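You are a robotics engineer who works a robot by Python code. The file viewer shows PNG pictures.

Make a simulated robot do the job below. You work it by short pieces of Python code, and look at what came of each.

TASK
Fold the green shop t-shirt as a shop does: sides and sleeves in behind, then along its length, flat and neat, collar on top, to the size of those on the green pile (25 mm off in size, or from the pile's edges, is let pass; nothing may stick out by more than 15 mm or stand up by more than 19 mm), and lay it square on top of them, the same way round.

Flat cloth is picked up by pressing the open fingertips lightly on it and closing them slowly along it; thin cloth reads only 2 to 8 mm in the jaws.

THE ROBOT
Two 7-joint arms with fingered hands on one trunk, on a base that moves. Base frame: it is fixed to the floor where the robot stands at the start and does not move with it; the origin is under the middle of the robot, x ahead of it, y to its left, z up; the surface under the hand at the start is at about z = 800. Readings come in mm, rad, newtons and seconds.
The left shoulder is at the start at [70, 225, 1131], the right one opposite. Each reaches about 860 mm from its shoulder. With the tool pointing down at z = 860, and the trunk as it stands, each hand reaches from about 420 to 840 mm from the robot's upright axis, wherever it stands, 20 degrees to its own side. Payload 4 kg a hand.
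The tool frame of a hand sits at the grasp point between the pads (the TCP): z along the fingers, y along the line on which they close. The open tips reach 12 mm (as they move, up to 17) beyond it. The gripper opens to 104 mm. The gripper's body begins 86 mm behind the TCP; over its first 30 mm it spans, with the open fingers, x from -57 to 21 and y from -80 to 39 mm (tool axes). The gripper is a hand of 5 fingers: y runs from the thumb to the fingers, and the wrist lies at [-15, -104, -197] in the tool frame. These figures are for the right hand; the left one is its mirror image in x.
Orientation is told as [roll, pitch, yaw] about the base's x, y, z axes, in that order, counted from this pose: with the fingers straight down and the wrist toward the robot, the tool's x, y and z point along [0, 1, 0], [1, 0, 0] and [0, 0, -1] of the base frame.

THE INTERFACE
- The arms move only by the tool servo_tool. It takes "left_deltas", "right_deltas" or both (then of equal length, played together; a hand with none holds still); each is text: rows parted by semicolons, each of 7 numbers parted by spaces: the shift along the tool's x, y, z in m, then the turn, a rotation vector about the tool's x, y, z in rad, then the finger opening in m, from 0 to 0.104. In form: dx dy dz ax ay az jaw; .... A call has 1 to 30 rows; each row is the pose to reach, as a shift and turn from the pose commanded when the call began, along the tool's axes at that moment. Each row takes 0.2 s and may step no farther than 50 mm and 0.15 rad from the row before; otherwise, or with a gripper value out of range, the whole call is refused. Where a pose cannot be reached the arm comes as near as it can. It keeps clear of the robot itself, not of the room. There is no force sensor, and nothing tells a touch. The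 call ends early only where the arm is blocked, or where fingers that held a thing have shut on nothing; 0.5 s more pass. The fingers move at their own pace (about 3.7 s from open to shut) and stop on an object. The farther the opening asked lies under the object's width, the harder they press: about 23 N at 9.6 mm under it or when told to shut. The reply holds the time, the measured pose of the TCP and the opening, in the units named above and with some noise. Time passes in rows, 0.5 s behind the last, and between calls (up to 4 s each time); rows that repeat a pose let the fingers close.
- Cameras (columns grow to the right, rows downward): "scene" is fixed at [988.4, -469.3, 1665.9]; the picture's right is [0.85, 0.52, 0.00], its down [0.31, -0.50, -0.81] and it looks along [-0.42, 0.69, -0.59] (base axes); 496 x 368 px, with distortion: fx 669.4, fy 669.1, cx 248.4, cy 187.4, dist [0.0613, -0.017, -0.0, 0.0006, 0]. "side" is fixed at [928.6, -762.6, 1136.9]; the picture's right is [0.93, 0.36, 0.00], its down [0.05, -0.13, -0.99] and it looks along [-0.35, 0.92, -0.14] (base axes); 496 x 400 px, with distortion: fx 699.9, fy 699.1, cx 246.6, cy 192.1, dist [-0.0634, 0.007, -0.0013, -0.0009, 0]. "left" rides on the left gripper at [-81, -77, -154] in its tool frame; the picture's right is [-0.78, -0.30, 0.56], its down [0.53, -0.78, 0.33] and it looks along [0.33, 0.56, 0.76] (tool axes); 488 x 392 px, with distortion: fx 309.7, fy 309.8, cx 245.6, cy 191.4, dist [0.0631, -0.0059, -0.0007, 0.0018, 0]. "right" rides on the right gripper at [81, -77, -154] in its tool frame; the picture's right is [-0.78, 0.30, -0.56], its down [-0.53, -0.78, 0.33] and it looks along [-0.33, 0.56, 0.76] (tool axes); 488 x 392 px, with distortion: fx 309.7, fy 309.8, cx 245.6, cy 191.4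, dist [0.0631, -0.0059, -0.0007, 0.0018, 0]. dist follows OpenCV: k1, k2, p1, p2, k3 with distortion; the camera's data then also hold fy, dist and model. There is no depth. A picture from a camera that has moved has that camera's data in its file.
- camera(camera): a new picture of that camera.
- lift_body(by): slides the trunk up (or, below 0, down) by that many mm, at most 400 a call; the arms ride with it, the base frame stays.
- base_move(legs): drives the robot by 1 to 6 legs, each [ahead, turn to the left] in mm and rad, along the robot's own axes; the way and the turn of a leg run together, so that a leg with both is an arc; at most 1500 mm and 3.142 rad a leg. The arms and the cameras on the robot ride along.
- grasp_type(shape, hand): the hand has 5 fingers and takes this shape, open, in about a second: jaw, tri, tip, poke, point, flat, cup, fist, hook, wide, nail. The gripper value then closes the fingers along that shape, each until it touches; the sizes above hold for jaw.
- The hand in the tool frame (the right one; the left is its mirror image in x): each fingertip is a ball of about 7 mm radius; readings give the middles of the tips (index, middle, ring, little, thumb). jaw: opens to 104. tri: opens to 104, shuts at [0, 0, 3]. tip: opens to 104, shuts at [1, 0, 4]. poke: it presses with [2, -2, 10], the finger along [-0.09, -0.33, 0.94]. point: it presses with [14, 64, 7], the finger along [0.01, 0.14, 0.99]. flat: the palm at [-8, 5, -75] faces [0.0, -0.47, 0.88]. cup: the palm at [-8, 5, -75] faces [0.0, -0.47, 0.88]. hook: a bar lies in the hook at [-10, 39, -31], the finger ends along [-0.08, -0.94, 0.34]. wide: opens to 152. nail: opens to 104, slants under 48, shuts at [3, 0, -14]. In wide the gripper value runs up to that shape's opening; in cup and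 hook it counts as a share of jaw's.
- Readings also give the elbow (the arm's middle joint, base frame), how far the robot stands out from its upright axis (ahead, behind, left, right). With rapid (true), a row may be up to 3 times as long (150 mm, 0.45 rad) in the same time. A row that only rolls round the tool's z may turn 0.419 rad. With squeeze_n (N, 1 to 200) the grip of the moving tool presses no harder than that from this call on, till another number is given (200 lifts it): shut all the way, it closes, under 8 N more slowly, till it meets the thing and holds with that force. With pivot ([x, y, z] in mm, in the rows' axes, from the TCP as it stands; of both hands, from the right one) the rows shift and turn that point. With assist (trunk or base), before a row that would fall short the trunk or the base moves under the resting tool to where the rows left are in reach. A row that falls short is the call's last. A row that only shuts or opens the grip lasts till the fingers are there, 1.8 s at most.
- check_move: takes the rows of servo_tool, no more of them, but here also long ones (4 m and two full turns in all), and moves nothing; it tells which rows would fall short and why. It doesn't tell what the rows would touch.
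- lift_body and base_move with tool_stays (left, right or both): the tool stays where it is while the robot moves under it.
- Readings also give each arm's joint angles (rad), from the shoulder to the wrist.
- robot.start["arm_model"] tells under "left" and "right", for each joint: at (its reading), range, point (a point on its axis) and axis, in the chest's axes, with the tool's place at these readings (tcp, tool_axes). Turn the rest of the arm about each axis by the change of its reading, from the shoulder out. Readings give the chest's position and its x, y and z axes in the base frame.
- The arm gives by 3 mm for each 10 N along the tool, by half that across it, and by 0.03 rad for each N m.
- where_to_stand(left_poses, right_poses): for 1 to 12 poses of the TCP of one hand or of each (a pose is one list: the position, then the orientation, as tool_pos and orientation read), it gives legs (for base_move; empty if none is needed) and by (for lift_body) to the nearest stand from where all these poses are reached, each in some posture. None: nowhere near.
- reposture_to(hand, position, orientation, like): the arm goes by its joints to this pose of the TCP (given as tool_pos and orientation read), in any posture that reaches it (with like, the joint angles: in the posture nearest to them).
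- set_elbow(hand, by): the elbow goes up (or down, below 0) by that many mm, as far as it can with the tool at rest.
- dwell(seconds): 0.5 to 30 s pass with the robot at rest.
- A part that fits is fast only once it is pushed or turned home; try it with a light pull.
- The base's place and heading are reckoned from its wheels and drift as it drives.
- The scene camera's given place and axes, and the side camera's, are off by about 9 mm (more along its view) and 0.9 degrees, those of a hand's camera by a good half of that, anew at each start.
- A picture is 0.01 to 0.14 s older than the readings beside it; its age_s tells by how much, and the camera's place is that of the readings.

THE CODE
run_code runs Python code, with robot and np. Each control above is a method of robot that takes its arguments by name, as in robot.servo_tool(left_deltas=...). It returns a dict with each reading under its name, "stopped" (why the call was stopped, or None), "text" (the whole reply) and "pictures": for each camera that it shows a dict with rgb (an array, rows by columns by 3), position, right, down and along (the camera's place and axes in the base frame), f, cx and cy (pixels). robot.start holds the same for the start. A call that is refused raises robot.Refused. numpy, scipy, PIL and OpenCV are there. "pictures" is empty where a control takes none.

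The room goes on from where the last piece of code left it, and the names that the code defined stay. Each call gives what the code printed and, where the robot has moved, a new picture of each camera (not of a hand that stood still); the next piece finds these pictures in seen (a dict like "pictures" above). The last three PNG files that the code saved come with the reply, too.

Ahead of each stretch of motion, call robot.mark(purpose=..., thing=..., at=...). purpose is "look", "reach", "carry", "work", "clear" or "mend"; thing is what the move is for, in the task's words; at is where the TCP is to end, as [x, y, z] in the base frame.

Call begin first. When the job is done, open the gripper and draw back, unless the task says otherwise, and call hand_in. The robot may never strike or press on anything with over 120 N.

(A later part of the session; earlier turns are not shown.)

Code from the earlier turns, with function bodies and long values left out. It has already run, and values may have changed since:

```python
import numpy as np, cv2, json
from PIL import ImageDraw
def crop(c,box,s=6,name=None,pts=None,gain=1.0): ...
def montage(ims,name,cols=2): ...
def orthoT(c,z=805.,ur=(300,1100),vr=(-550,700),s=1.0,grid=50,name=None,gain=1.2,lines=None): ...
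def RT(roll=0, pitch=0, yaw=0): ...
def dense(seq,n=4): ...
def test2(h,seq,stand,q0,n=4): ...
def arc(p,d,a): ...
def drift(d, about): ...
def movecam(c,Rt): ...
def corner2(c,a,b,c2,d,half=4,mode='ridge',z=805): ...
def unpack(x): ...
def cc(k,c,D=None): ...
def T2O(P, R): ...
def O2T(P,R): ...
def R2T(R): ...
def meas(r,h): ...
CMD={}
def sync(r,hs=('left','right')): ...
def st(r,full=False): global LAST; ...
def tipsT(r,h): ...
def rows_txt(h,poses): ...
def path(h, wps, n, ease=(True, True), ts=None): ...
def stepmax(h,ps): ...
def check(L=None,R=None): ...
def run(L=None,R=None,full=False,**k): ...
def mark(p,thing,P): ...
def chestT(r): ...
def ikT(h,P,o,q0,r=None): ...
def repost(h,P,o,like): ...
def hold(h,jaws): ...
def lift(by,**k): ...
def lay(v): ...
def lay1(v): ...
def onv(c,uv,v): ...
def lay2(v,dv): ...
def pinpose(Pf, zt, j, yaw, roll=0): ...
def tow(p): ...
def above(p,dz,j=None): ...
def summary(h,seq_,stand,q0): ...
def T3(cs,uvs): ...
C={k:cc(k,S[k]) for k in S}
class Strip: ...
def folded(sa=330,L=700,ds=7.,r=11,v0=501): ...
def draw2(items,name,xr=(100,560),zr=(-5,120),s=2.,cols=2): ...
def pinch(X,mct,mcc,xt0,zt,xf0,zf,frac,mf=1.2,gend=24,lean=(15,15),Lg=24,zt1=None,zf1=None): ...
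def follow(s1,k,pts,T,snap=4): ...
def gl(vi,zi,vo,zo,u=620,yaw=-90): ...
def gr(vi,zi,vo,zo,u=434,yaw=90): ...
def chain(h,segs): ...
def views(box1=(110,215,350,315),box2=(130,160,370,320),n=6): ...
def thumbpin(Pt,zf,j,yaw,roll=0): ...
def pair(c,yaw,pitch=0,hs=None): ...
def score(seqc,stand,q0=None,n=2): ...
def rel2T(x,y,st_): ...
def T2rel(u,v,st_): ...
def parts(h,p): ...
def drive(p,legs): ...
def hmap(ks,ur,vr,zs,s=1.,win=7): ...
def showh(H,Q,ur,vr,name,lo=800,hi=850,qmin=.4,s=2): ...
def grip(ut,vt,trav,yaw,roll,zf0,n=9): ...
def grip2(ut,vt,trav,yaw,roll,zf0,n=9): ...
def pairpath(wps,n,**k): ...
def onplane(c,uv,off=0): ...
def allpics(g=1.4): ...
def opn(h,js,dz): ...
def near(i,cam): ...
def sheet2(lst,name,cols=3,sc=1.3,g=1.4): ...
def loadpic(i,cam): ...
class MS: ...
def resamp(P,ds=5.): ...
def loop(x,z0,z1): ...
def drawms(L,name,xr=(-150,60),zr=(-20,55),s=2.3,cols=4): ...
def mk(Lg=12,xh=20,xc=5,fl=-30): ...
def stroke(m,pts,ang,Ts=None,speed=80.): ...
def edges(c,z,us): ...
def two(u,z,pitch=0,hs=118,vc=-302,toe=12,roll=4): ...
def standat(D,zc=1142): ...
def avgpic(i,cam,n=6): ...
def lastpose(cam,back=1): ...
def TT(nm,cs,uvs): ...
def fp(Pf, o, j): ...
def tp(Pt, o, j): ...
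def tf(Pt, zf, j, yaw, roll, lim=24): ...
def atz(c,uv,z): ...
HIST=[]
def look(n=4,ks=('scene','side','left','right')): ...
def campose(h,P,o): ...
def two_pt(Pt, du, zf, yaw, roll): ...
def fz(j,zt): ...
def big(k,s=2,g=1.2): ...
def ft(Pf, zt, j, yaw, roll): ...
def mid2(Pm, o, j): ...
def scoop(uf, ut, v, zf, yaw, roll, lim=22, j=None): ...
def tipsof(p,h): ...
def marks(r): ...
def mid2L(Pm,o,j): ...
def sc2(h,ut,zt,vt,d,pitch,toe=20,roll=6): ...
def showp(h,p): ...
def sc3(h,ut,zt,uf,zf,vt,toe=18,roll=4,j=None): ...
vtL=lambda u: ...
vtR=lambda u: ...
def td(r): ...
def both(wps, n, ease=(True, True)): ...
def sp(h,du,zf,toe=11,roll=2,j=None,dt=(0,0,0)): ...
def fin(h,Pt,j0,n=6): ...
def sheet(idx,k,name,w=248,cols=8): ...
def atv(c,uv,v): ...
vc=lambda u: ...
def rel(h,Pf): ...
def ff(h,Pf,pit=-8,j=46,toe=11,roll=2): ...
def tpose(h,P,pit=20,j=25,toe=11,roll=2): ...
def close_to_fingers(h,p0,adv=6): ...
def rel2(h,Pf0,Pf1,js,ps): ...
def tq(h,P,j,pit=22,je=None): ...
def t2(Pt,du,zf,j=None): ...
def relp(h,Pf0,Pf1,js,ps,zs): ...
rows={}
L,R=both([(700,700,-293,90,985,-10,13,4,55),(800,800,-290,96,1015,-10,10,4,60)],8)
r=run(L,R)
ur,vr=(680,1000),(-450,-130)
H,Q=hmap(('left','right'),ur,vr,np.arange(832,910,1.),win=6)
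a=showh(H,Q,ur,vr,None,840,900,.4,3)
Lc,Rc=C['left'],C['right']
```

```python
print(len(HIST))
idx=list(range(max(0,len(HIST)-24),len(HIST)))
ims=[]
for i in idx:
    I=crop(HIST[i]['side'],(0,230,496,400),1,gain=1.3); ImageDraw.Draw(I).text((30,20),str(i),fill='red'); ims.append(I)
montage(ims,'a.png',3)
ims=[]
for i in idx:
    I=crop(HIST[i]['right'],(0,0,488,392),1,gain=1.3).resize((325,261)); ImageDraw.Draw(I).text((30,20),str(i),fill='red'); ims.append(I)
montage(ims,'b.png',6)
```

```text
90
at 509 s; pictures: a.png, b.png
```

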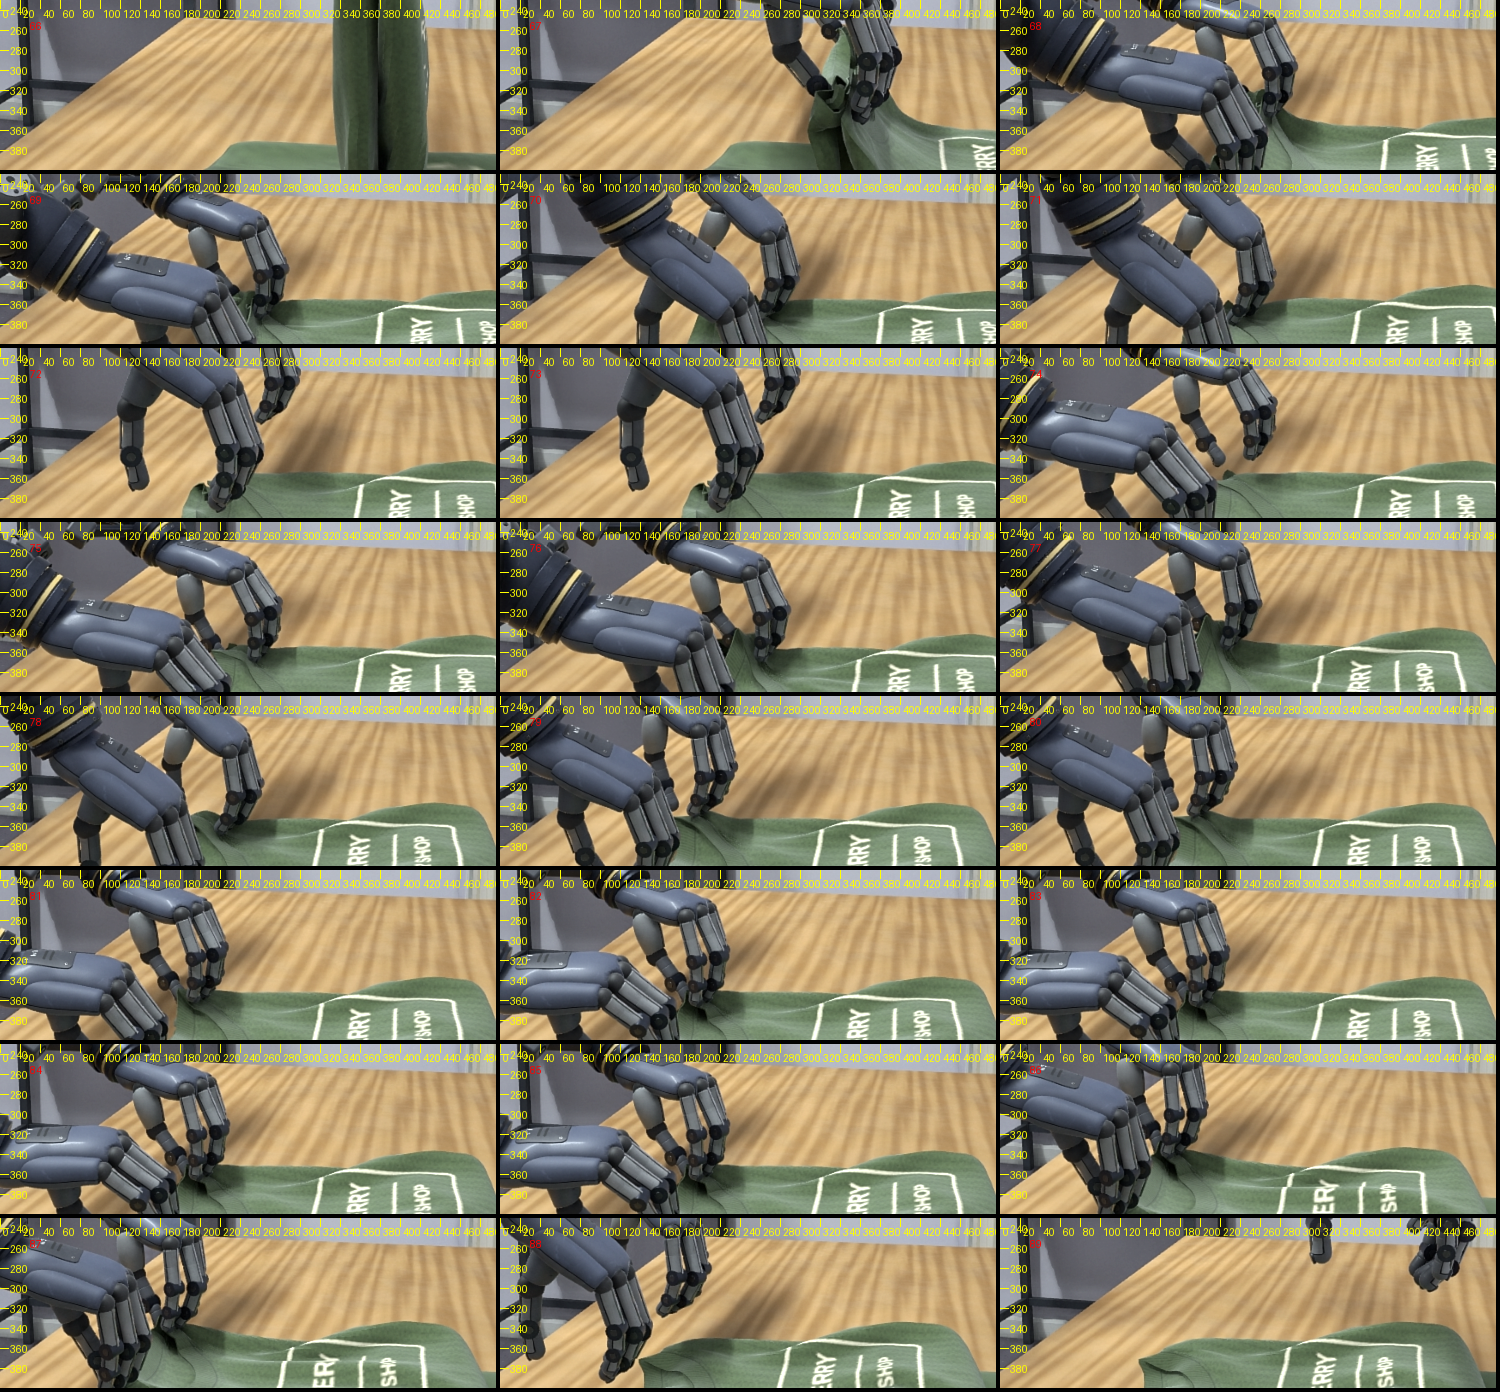

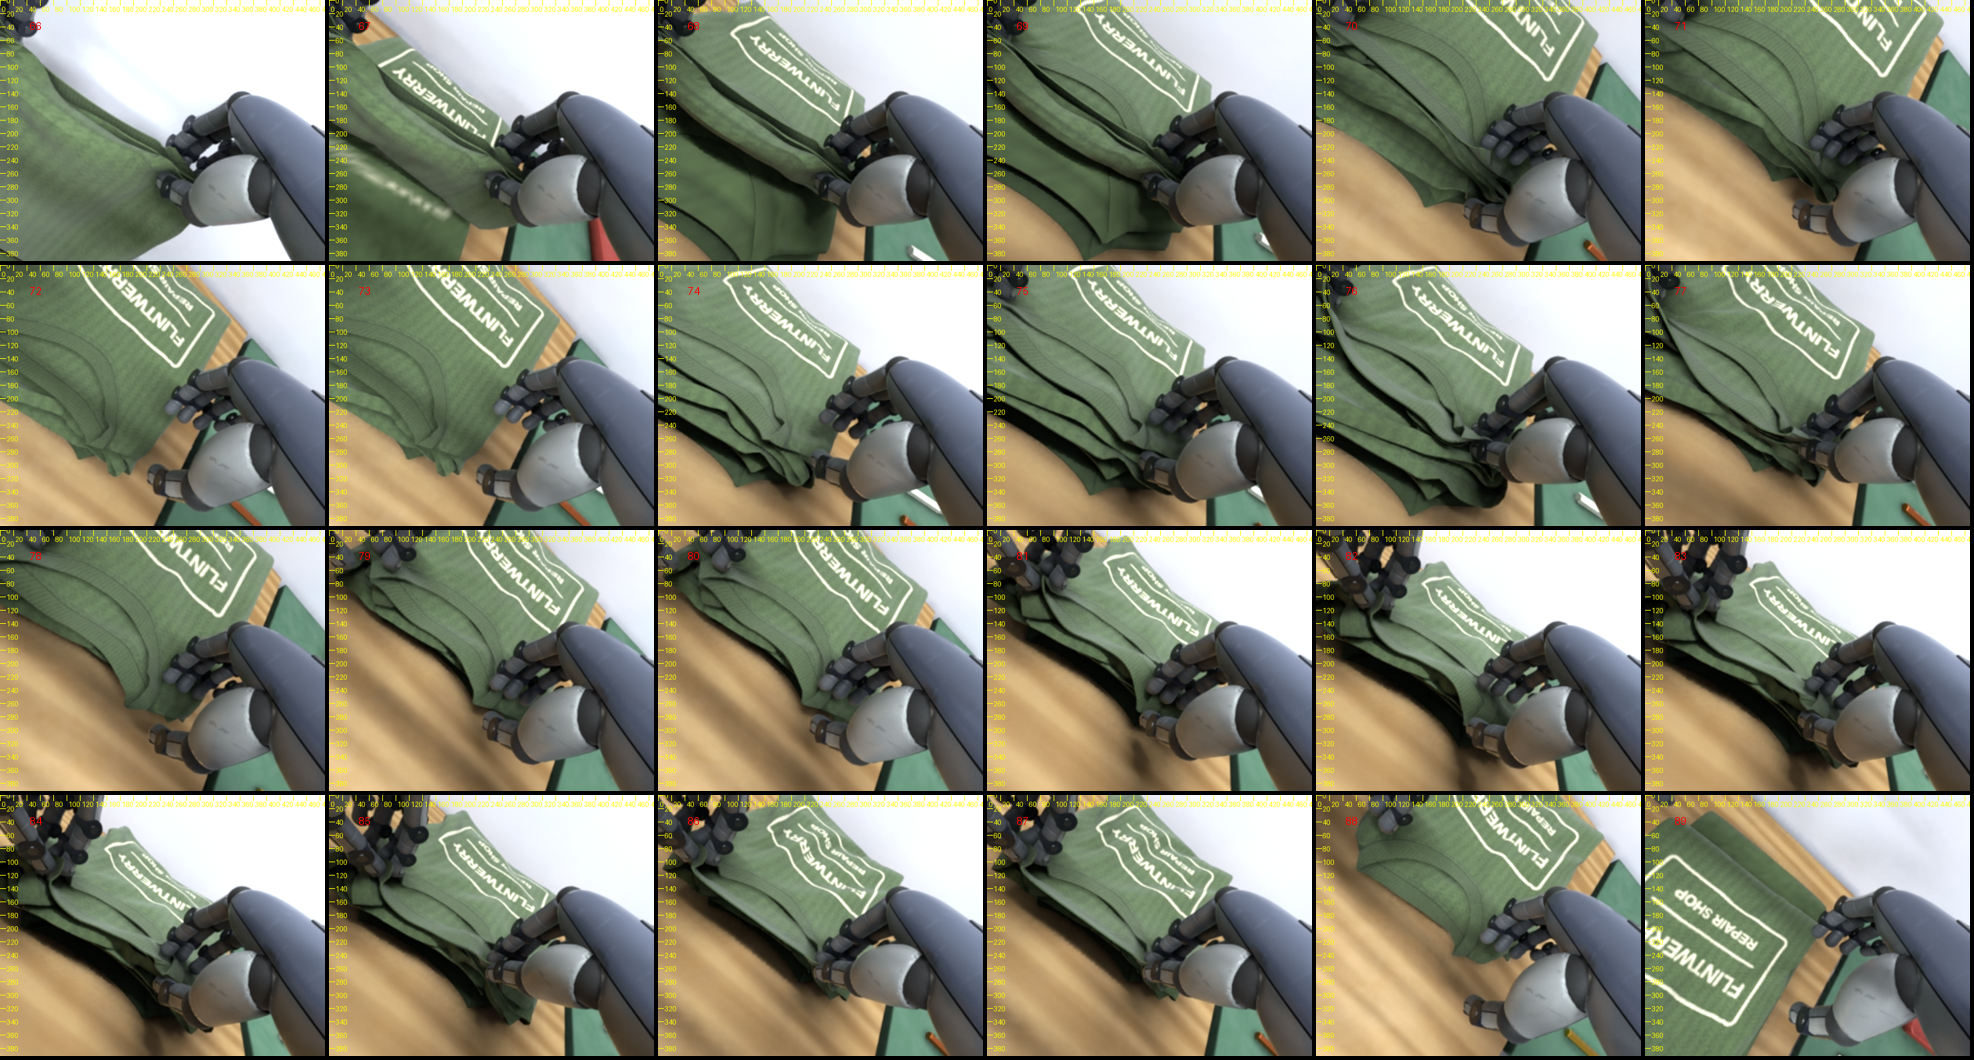

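```python
YW={'left':-4,'right':8}; RL={'left':0,'right':0}
def th(h,P,j,pit,je=None):
    p=tp(P,(RL[h],pit,YW[h]),j if je is None else je); return (p[0],p[1],float(j))
def wp(p): return (p[0],tuple(R2T(p[1])),p[2])
T0={'left':np.array([874,-172,857.]),'right':np.array([886,-398,857.])}
rows={}
for h in T0:
    a=th(h,T0[h]+[-8,0,62],48,-8); b=th(h,T0[h]+[-3,0,22],47,-8); c=th(h,T0[h],46,-8)
    rows[h]=path(h,[wp(a),wp(b),wp(c)],12)
    showp(h,c)
check(rows['left'],rows['right'])
for pit,j,dz in((-8,5,8),(0,5,8),(12,50,0),(20,50,0)):
    print(pit,j)
    kw={h+'_deltas':rows_txt(h,[th(h,T0[h]+[54,2,dz],j,pit)]) for h in T0}
    print(robot.check_move(**kw)['text'][:300])
```

```text
left [ 904.5 -174.1  855.5] 46.0 idx [ 933.7 -182.2  847.5] mid [ 934.9 -165.2  847.5] th [ 874. -172.  857.]
right [ 916.3 -393.7  855.5] 46.0 idx [ 944.8 -383.7  847.5] mid [ 947.2 -400.5  847.5] th [ 886. -398.  857.]
left 12 rows, max step 24.2 mm 0.026 rad
right 12 rows, max step 25.3 mm 0.017 rad
every row is in reach
left fingertips at the last pose, as now bent (base frame): [[962.0, -22.0, 846.0], [960.0, -5.0, 846.0], [960.0, 12.0, 850.0], [962.0, 28.0, 861.0], [890.0, -23.0, 857.0]]
right fingertips at the last pose, as now bent (base frame): [[1006.0, -217.0, 846.0], [1013.0, -234.0, 845.0], [1018.0, -249.0, 849.0], [1026.0, -262.0, 861.0], [939.0, -244.0, 857.0]]
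-8 5
right hand would fall short: row 1 (row 1: the arm is stretched; short by 6.0 mm and 0.0 rad; no clear posture reaches the last pose from here; it does with the base 100.0 mm ahead and 0.0 to the left; it does with the tool turned by [0.157, -0.506, 0.0] rad about the base axes; with assist the robo
0 5
every row is in reach
left fingertips at the last pose, as now bent (base frame): [[995.0, -13.0, 863.0], [994.0, 4.0, 863.0], [993.0, 21.0, 867.0], [994.0, 36.0, 879.0], [922.0, -14.0, 864.0]]
right fingertips at the last pose, as now bent (base frame): [[1040.0, -212.0, 863.0], [1047.0, -229.0, 86
12 50
every row is in reach
left fingertips at the last pose, as now bent (base frame): [[1017.0, -10.0, 869.0], [1015.0, 6.0, 869.0], [1013.0, 23.0, 873.0], [1011.0, 38.0, 885.0], [945.0, -11.0, 855.0]]
right fingertips at the last pose, as now bent (base frame): [[1061.0, -205.0, 869.0], [1067.0, -222.0
20 50
every row is in reach
left fingertips at the last pose, as now bent (base frame): [[1014.0, -11.0, 878.0], [1012.0, 6.0, 878.0], [1010.0, 23.0, 883.0], [1007.0, 38.0, 895.0], [945.0, -12.0, 855.0]]
right fingertips at the last pose, as now bent (base frame): [[1058.0, -206.0, 878.0], [1065.0, -223.0
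at 509 s; pictures: scene, side
```

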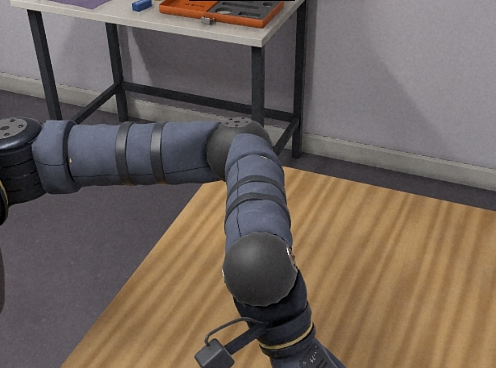

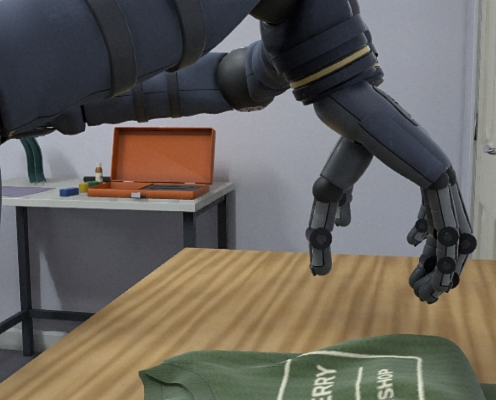

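```python
mark('reach','green t-shirt fold end',rows['right'][-1][0])
r=run(rows['left'],rows['right']); print(td(r))
for h in T0: print(h,tipsT(r,h).round(1).tolist())
look(4)
montage([big('left',2),big('right',2)],'b.png',2)
crop(C['side'],(100,200,496,400),4,'a.png',gain=1.3)
```

```text
t 511.6 stopped None chest [ 191.2 -198.7 1137.5] hd -6.4
  left [ 905.2 -174.2  855.5] [-0.1 -8.  -4.2] gap 45.9 meas-cmd [ 0.7 -0.  -0. ] q [ 1.43  0.32 -1.55  1.04  1.09 -1.14  0.87]
  right [ 917.1 -393.2  855.8] [ 0.1 -8.3  8.3] gap 47.7 meas-cmd [0.8 0.5 0.3] q [ 1.34  0.19 -1.23  0.7   1.09 -1.1   0.24]
[61.3, 61.7]
left [[934.3, -182.0, 846.5], [934.7, -165.4, 847.0], [938.1, -148.1, 851.3], [942.4, -133.6, 863.0], [874.8, -172.2, 857.1]]
right [[945.0, -381.9, 847.2], [949.1, -400.6, 847.2], [951.8, -416.1, 850.9], [958.0, -431.3, 862.5], [886.3, -398.0, 857.5]]
at 512 s; pictures: scene, right, left, side, b.png, a.png
```

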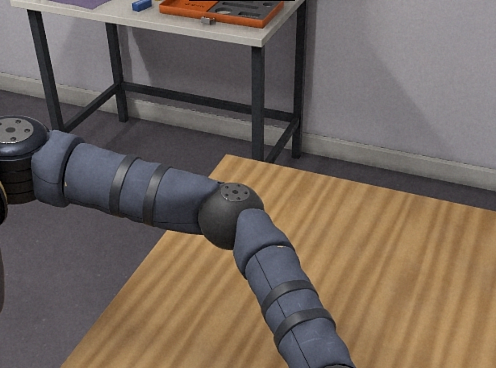

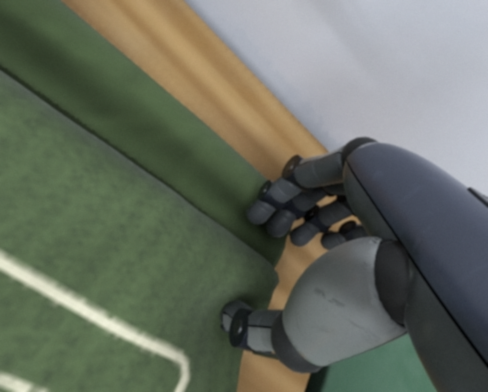

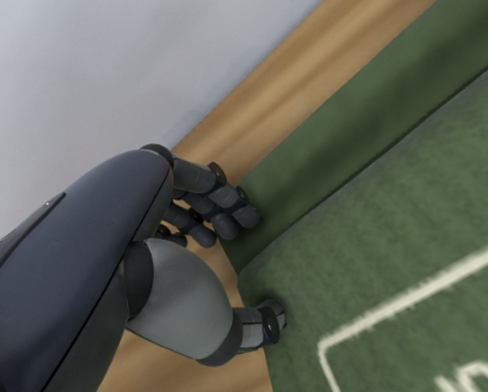

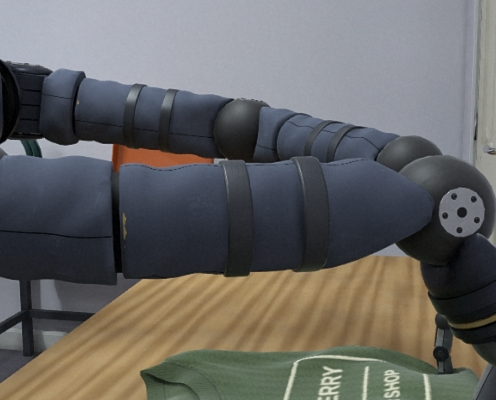

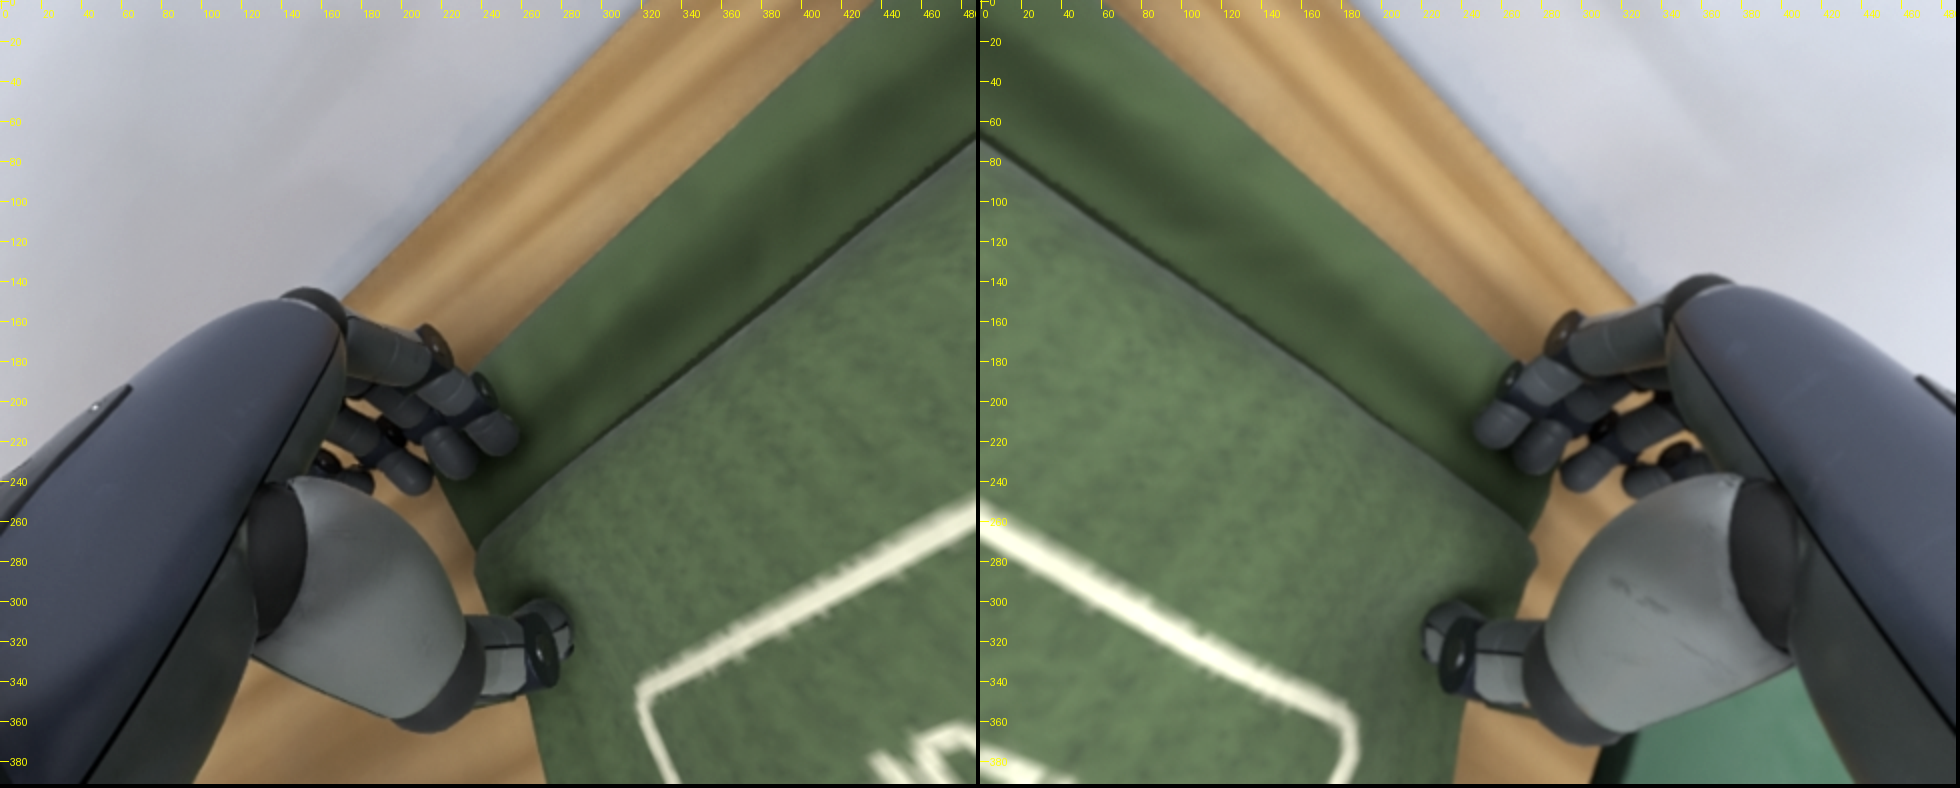

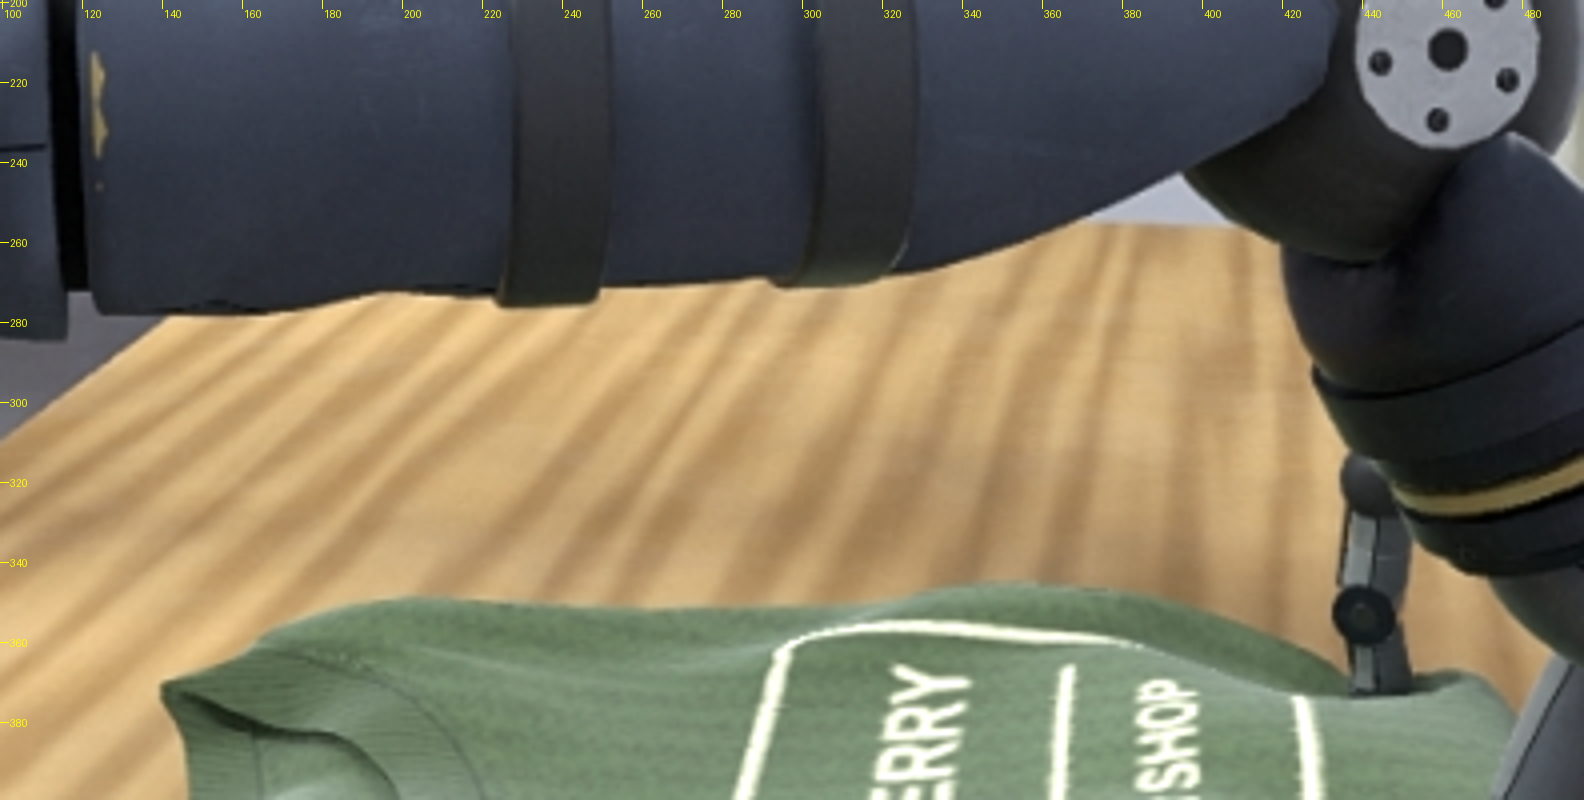

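```python
C25=dict(C)
for k,uvs in(('left',[(238,275),(262,255),(300,223),(320,345)]),('right',[(277,272),(255,250),(200,211),(184,360)])):
    print(k,[atz(C[k],uv,852).tolist() for uv in uvs])
montage([orthoT(C[k],852,(800,1000),(-450,-130),3,gain=1.5) for k in('left','right')],'a.png',2)
```

```text
left [[904.0, -160.0, 852.0], [905.0, -180.0, 852.0], [908.0, -211.0, 852.0], [850.0, -186.0, 852.0]]
right [[922.0, -413.0, 852.0], [923.0, -393.0, 852.0], [920.0, -352.0, 852.0], [856.0, -389.0, 852.0]]
at 512 s; pictures: a.png
```

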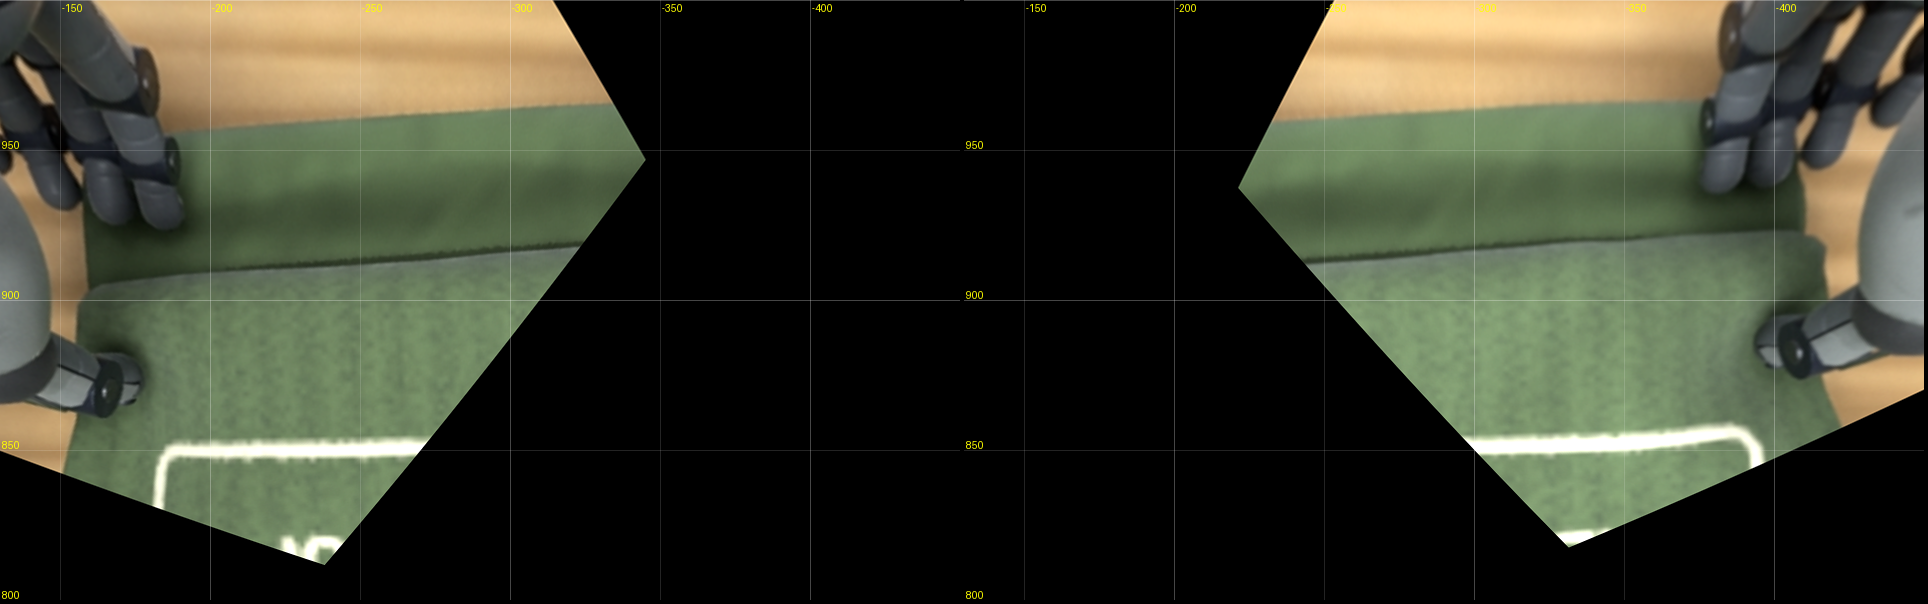

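```python
js=[41,36,31,26,21,16,11,6,0,0,0]; ps=[-8.8,-9.6,-10.5,-11.5,-13,-13,-12,-10,-8,-7,-6]; dz=[0,0,0,0,0,0,0,0.5,1,2,3]
rows={h:[th(h,T0[h]+[0,0,z],j,p,max(j,5)) for j,p,z in zip(js,ps,dz)] for h in T0}
mark('reach','green t-shirt fold end',rows['right'][-1][0])
r=run(rows['left'],rows['right'],squeeze_n=14); print(td(r))
for h in T0: print(h,tipsT(r,h).round(1).tolist())
look(4)
montage([big('left',2),big('right',2)],'b.png',2)
crop(C['side'],(100,280,496,400),4,'a.png',gain=1.3)
```

```text
t 514.7 stopped None chest [ 191.7 -198.9 1136.8] hd -6.4
  left [ 885.6 -172.9  860.6] [ 0.  -5.9 -4.2] gap 14.1 meas-cmd [ 1.4 -0.2 -1.1] q [ 1.45  0.39 -1.59  1.22  1.04 -1.14  1.  ]
  right [ 897.5 -396.4  861.9] [ 0.1 -6.1  8.1] gap 0.0 meas-cmd [1.4 0.2 0.2] q [ 1.3   0.31 -1.23  0.96  1.03 -1.12  0.38]
[16.9, 22.0]
left [[897.4, -179.1, 856.8], [898.3, -162.1, 857.5], [896.7, -146.1, 859.8], [902.3, -131.1, 870.7], [881.8, -173.9, 860.9]]
right [[899.3, -389.4, 857.7], [901.0, -408.0, 857.3], [901.9, -423.9, 861.1], [906.5, -438.4, 873.6], [880.0, -399.7, 859.7]]
at 515 s; pictures: scene, right, left, side, b.png, a.png
```

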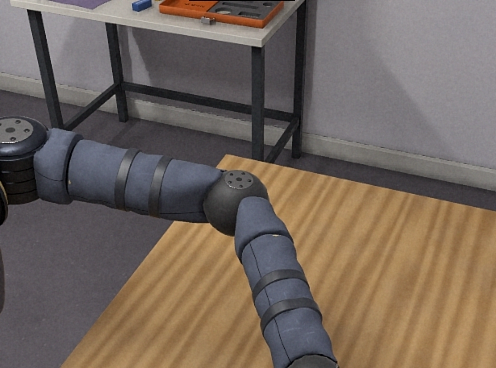

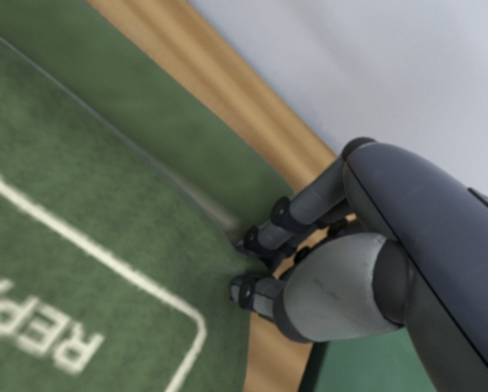

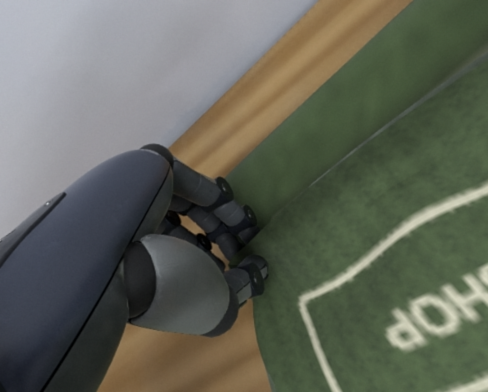

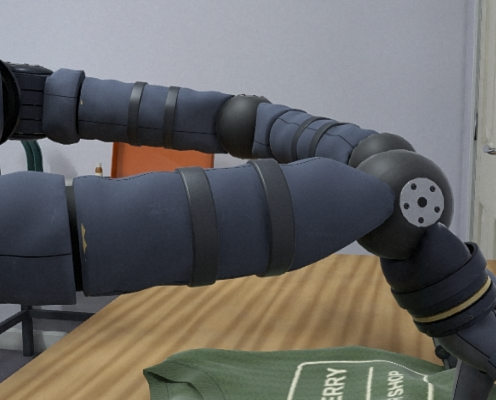

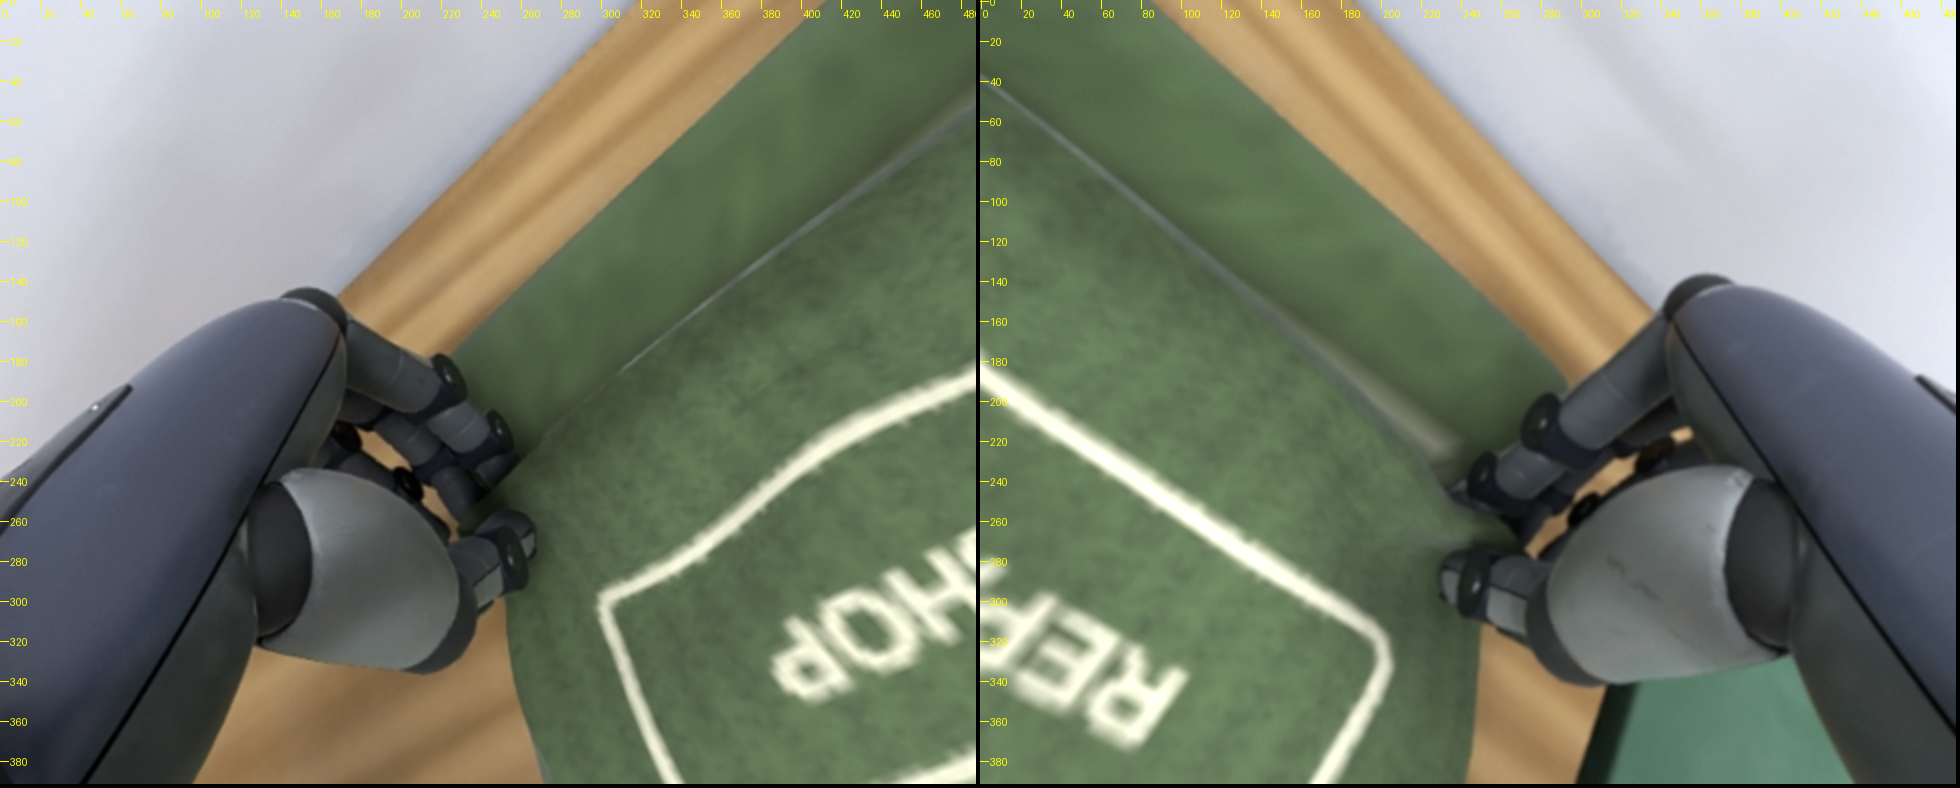

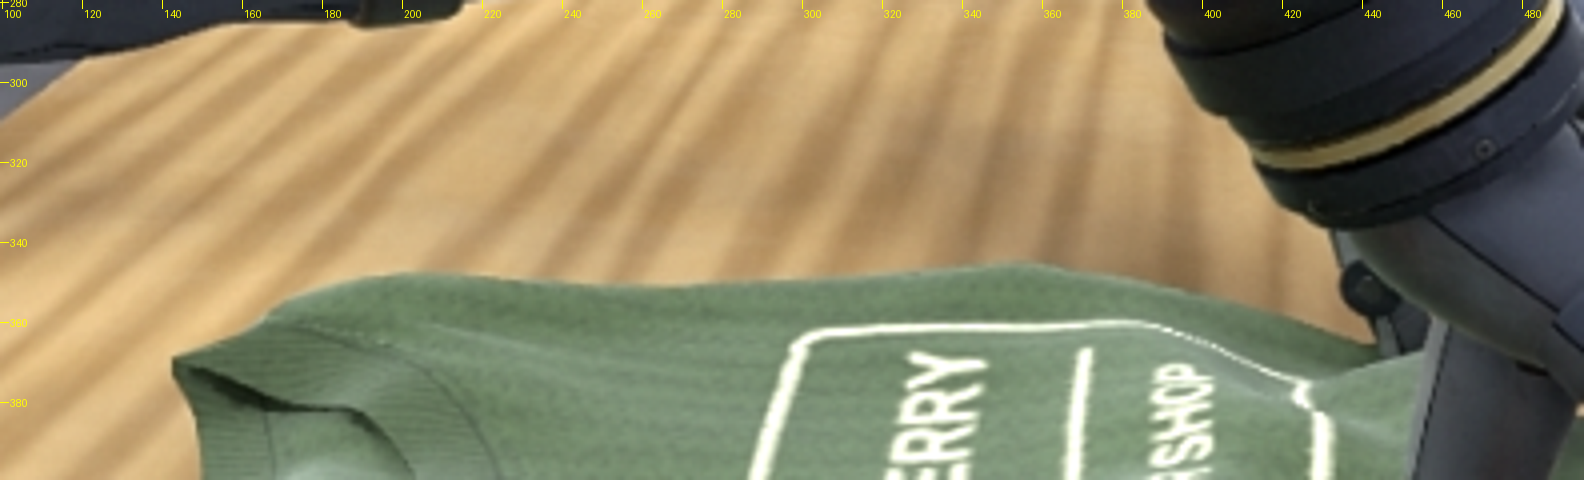

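```python
look(4)
montage([crop(C['left'],(200,160,360,340),6,gain=1.9),crop(C['right'],(140,160,300,340),6,gain=1.9)],'b.png',2)
montage([orthoT(C[k],862,(780,1000),(-450,-130),3,gain=1.5) for k in('left','right')],'a.png',2)
```

```text
at 515 s; pictures: b.png, a.png
```

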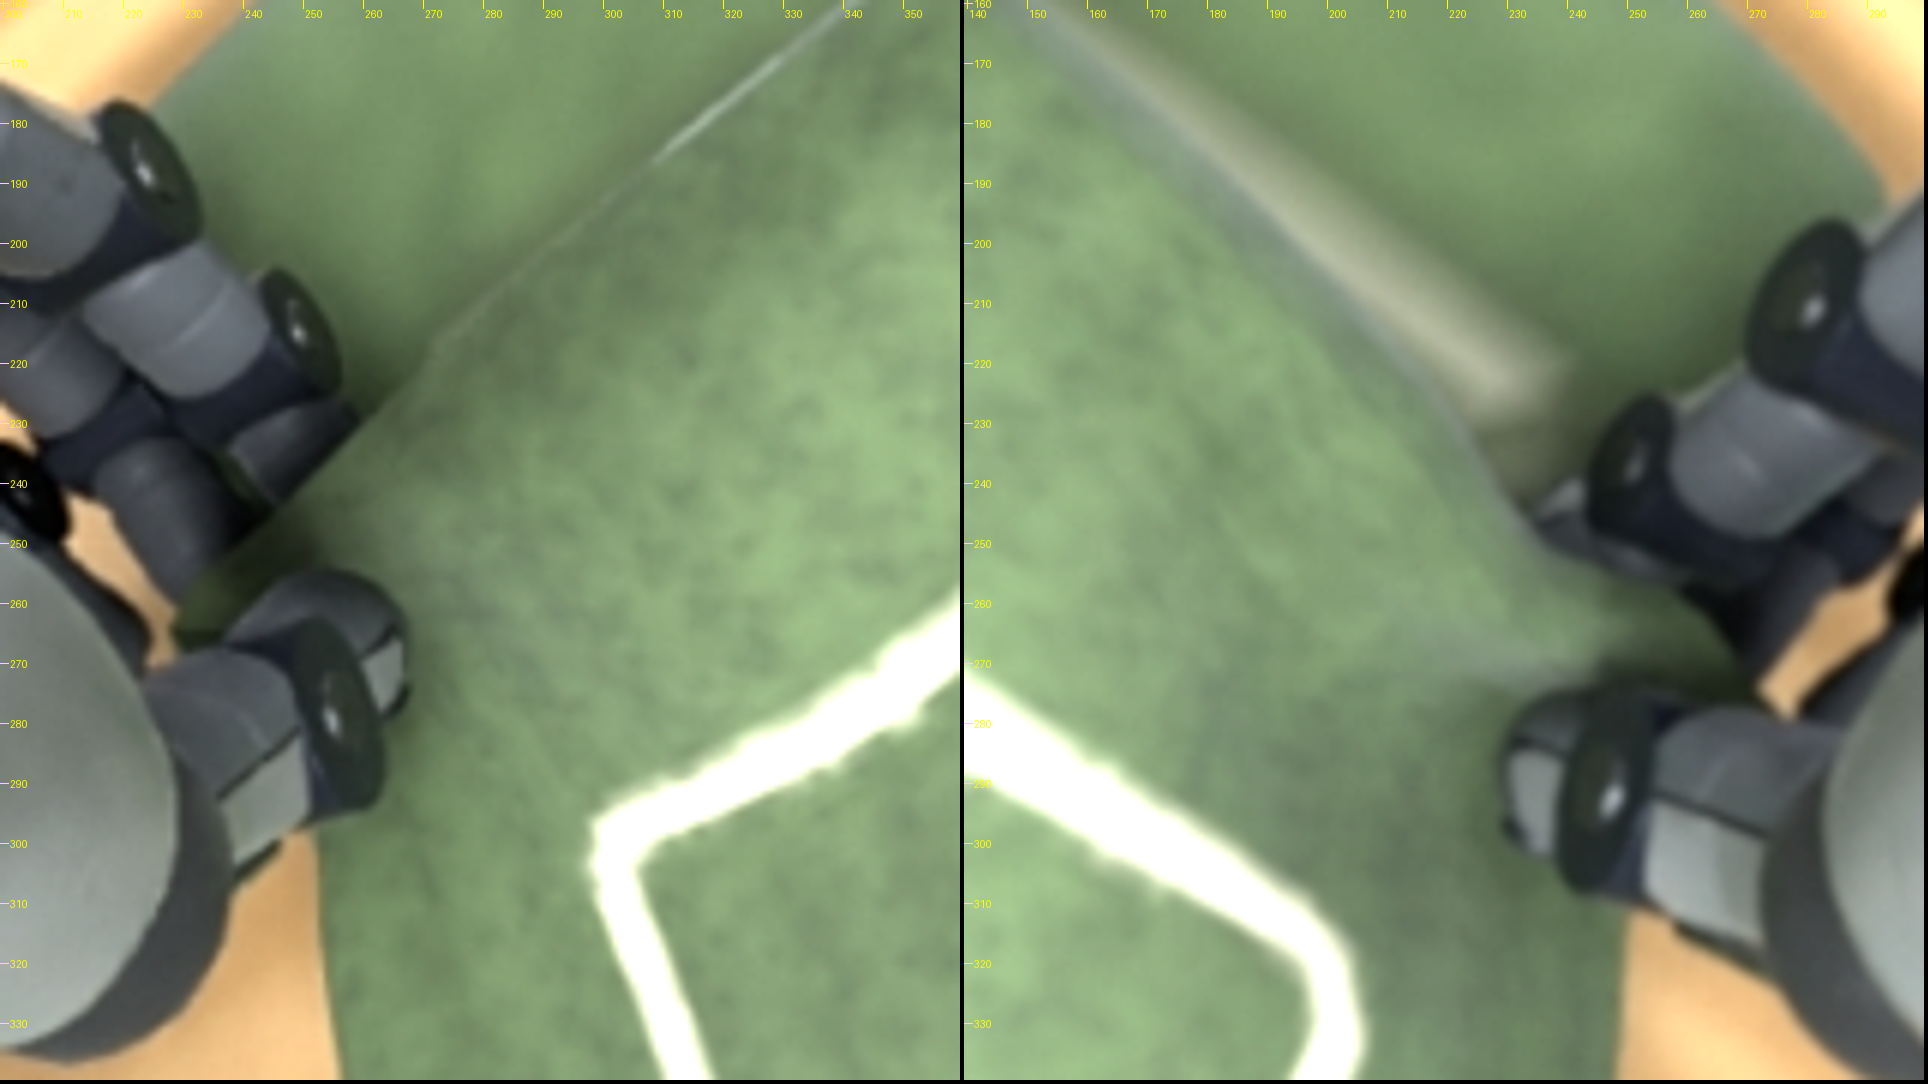

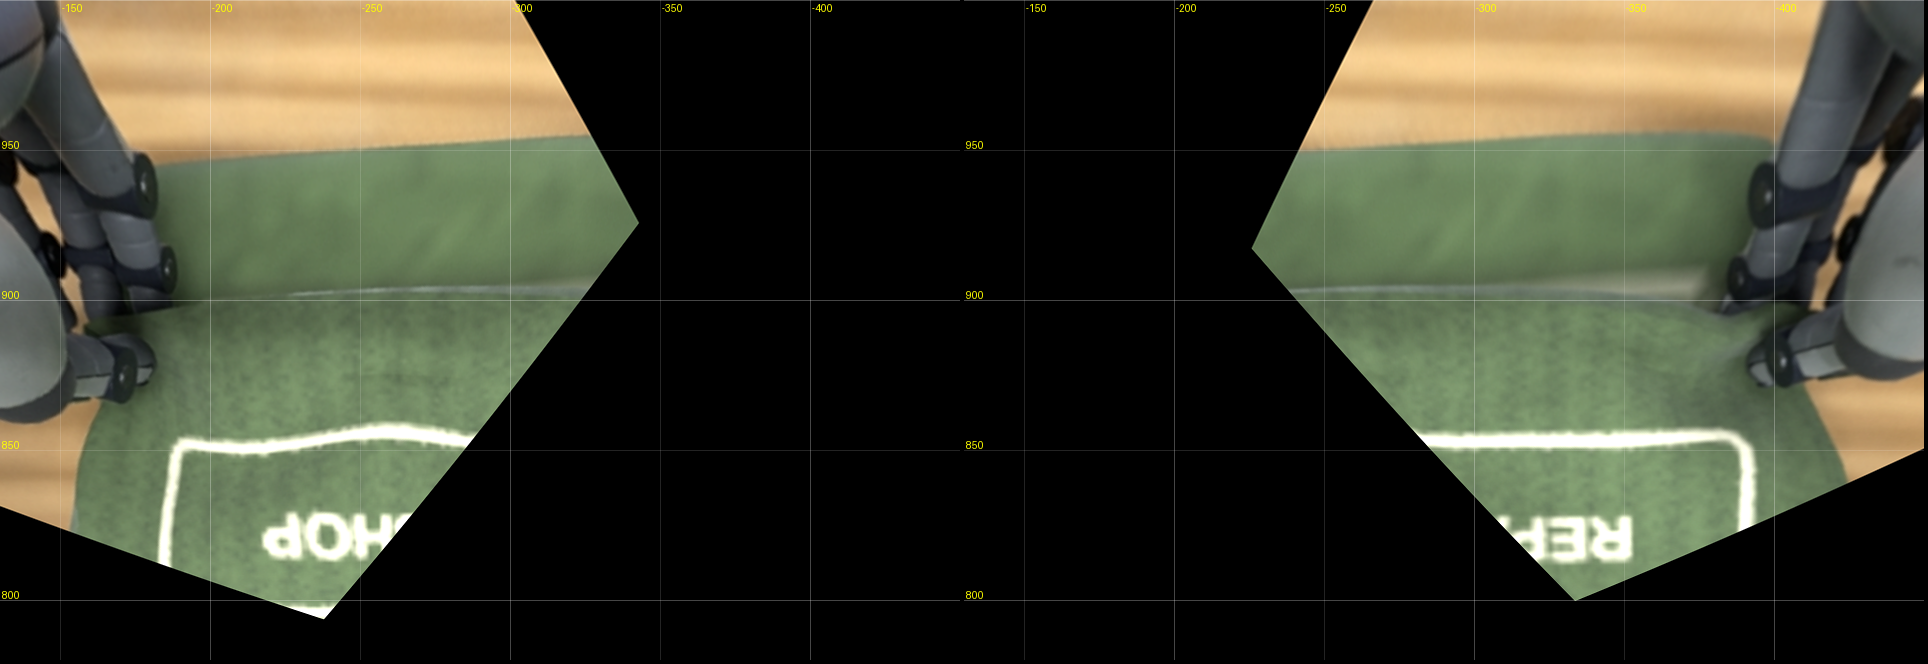

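```python
D={'left':np.array([50,4.,0]),'right':np.array([57,0.,0])}
rows={}
for h in D:
    P=CMD[h][0]
    rows[h]=path(h,[(P+D[h]*0.25+[0,0,9],(0,-5,YW[h]),0),(P+D[h]*0.7+[0,0,11],(0,-2,YW[h]),0),(P+D[h]+[0,0,6],(0,1,YW[h]),0)],10)
check(rows['left'],rows['right'])
mark('carry','green t-shirt',rows['right'][-1][0])
r=run(rows['left'],rows['right']); print(td(r))
for h in T0: print(h,tipsT(r,h).round(1).tolist())
look(4)
montage([big('left',2),big('right',2)],'b.png',2)
crop(C['side'],(100,280,496,400),4,'a.png',gain=1.3)
montage([orthoT(C[k],858,(800,1020),(-450,-130),3,gain=1.5) for k in('left','right')],'c.png',2)
```

```text
left 10 rows, max step 7.9 mm 0.021 rad
right 10 rows, max step 8.8 mm 0.021 rad
every row is in reach
left fingertips at the last pose, as now bent (base frame): [[969.0, -13.0, 863.0], [967.0, 3.0, 865.0], [961.0, 19.0, 867.0], [963.0, 35.0, 879.0], [950.0, -10.0, 867.0]]
right fingertips at the last pose, as now bent (base frame): [[1012.0, -223.0, 863.0], [1018.0, -239.0, 862.0], [1020.0, -256.0, 866.0], [1026.0, -270.0, 879.0], [996.0, -234.0, 862.0]]
t 517.3 stopped None chest [ 191.7 -199.  1136.8] hd -6.4
  left [ 935.2 -169.1  867.2] [ 0.1  0.7 -4.1] gap 9.6 meas-cmd [ 0.9 -0.4 -0.5] q [ 1.44  0.34 -1.58  1.07  0.96 -1.03  0.94]
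  right [ 954.4 -395.8  866.9] [0.  0.8 8.2] gap 0.0 meas-cmd [ 1.3  0.8 -0.8] q [ 1.33  0.17 -1.19  0.65  1.03 -0.94  0.21]
[17.8, 20.2]
left [[946.4, -176.0, 863.4], [948.2, -160.6, 864.6], [945.3, -143.1, 867.3], [947.5, -127.4, 878.8], [930.3, -170.0, 867.7]]
right [[958.2, -387.5, 861.7], [960.7, -405.5, 861.1], [958.9, -423.2, 866.2], [962.1, -437.9, 878.9], [940.8, -397.7, 862.8]]
at 518 s; pictures: scene, right, left, side, b.png, a.png, c.png
```

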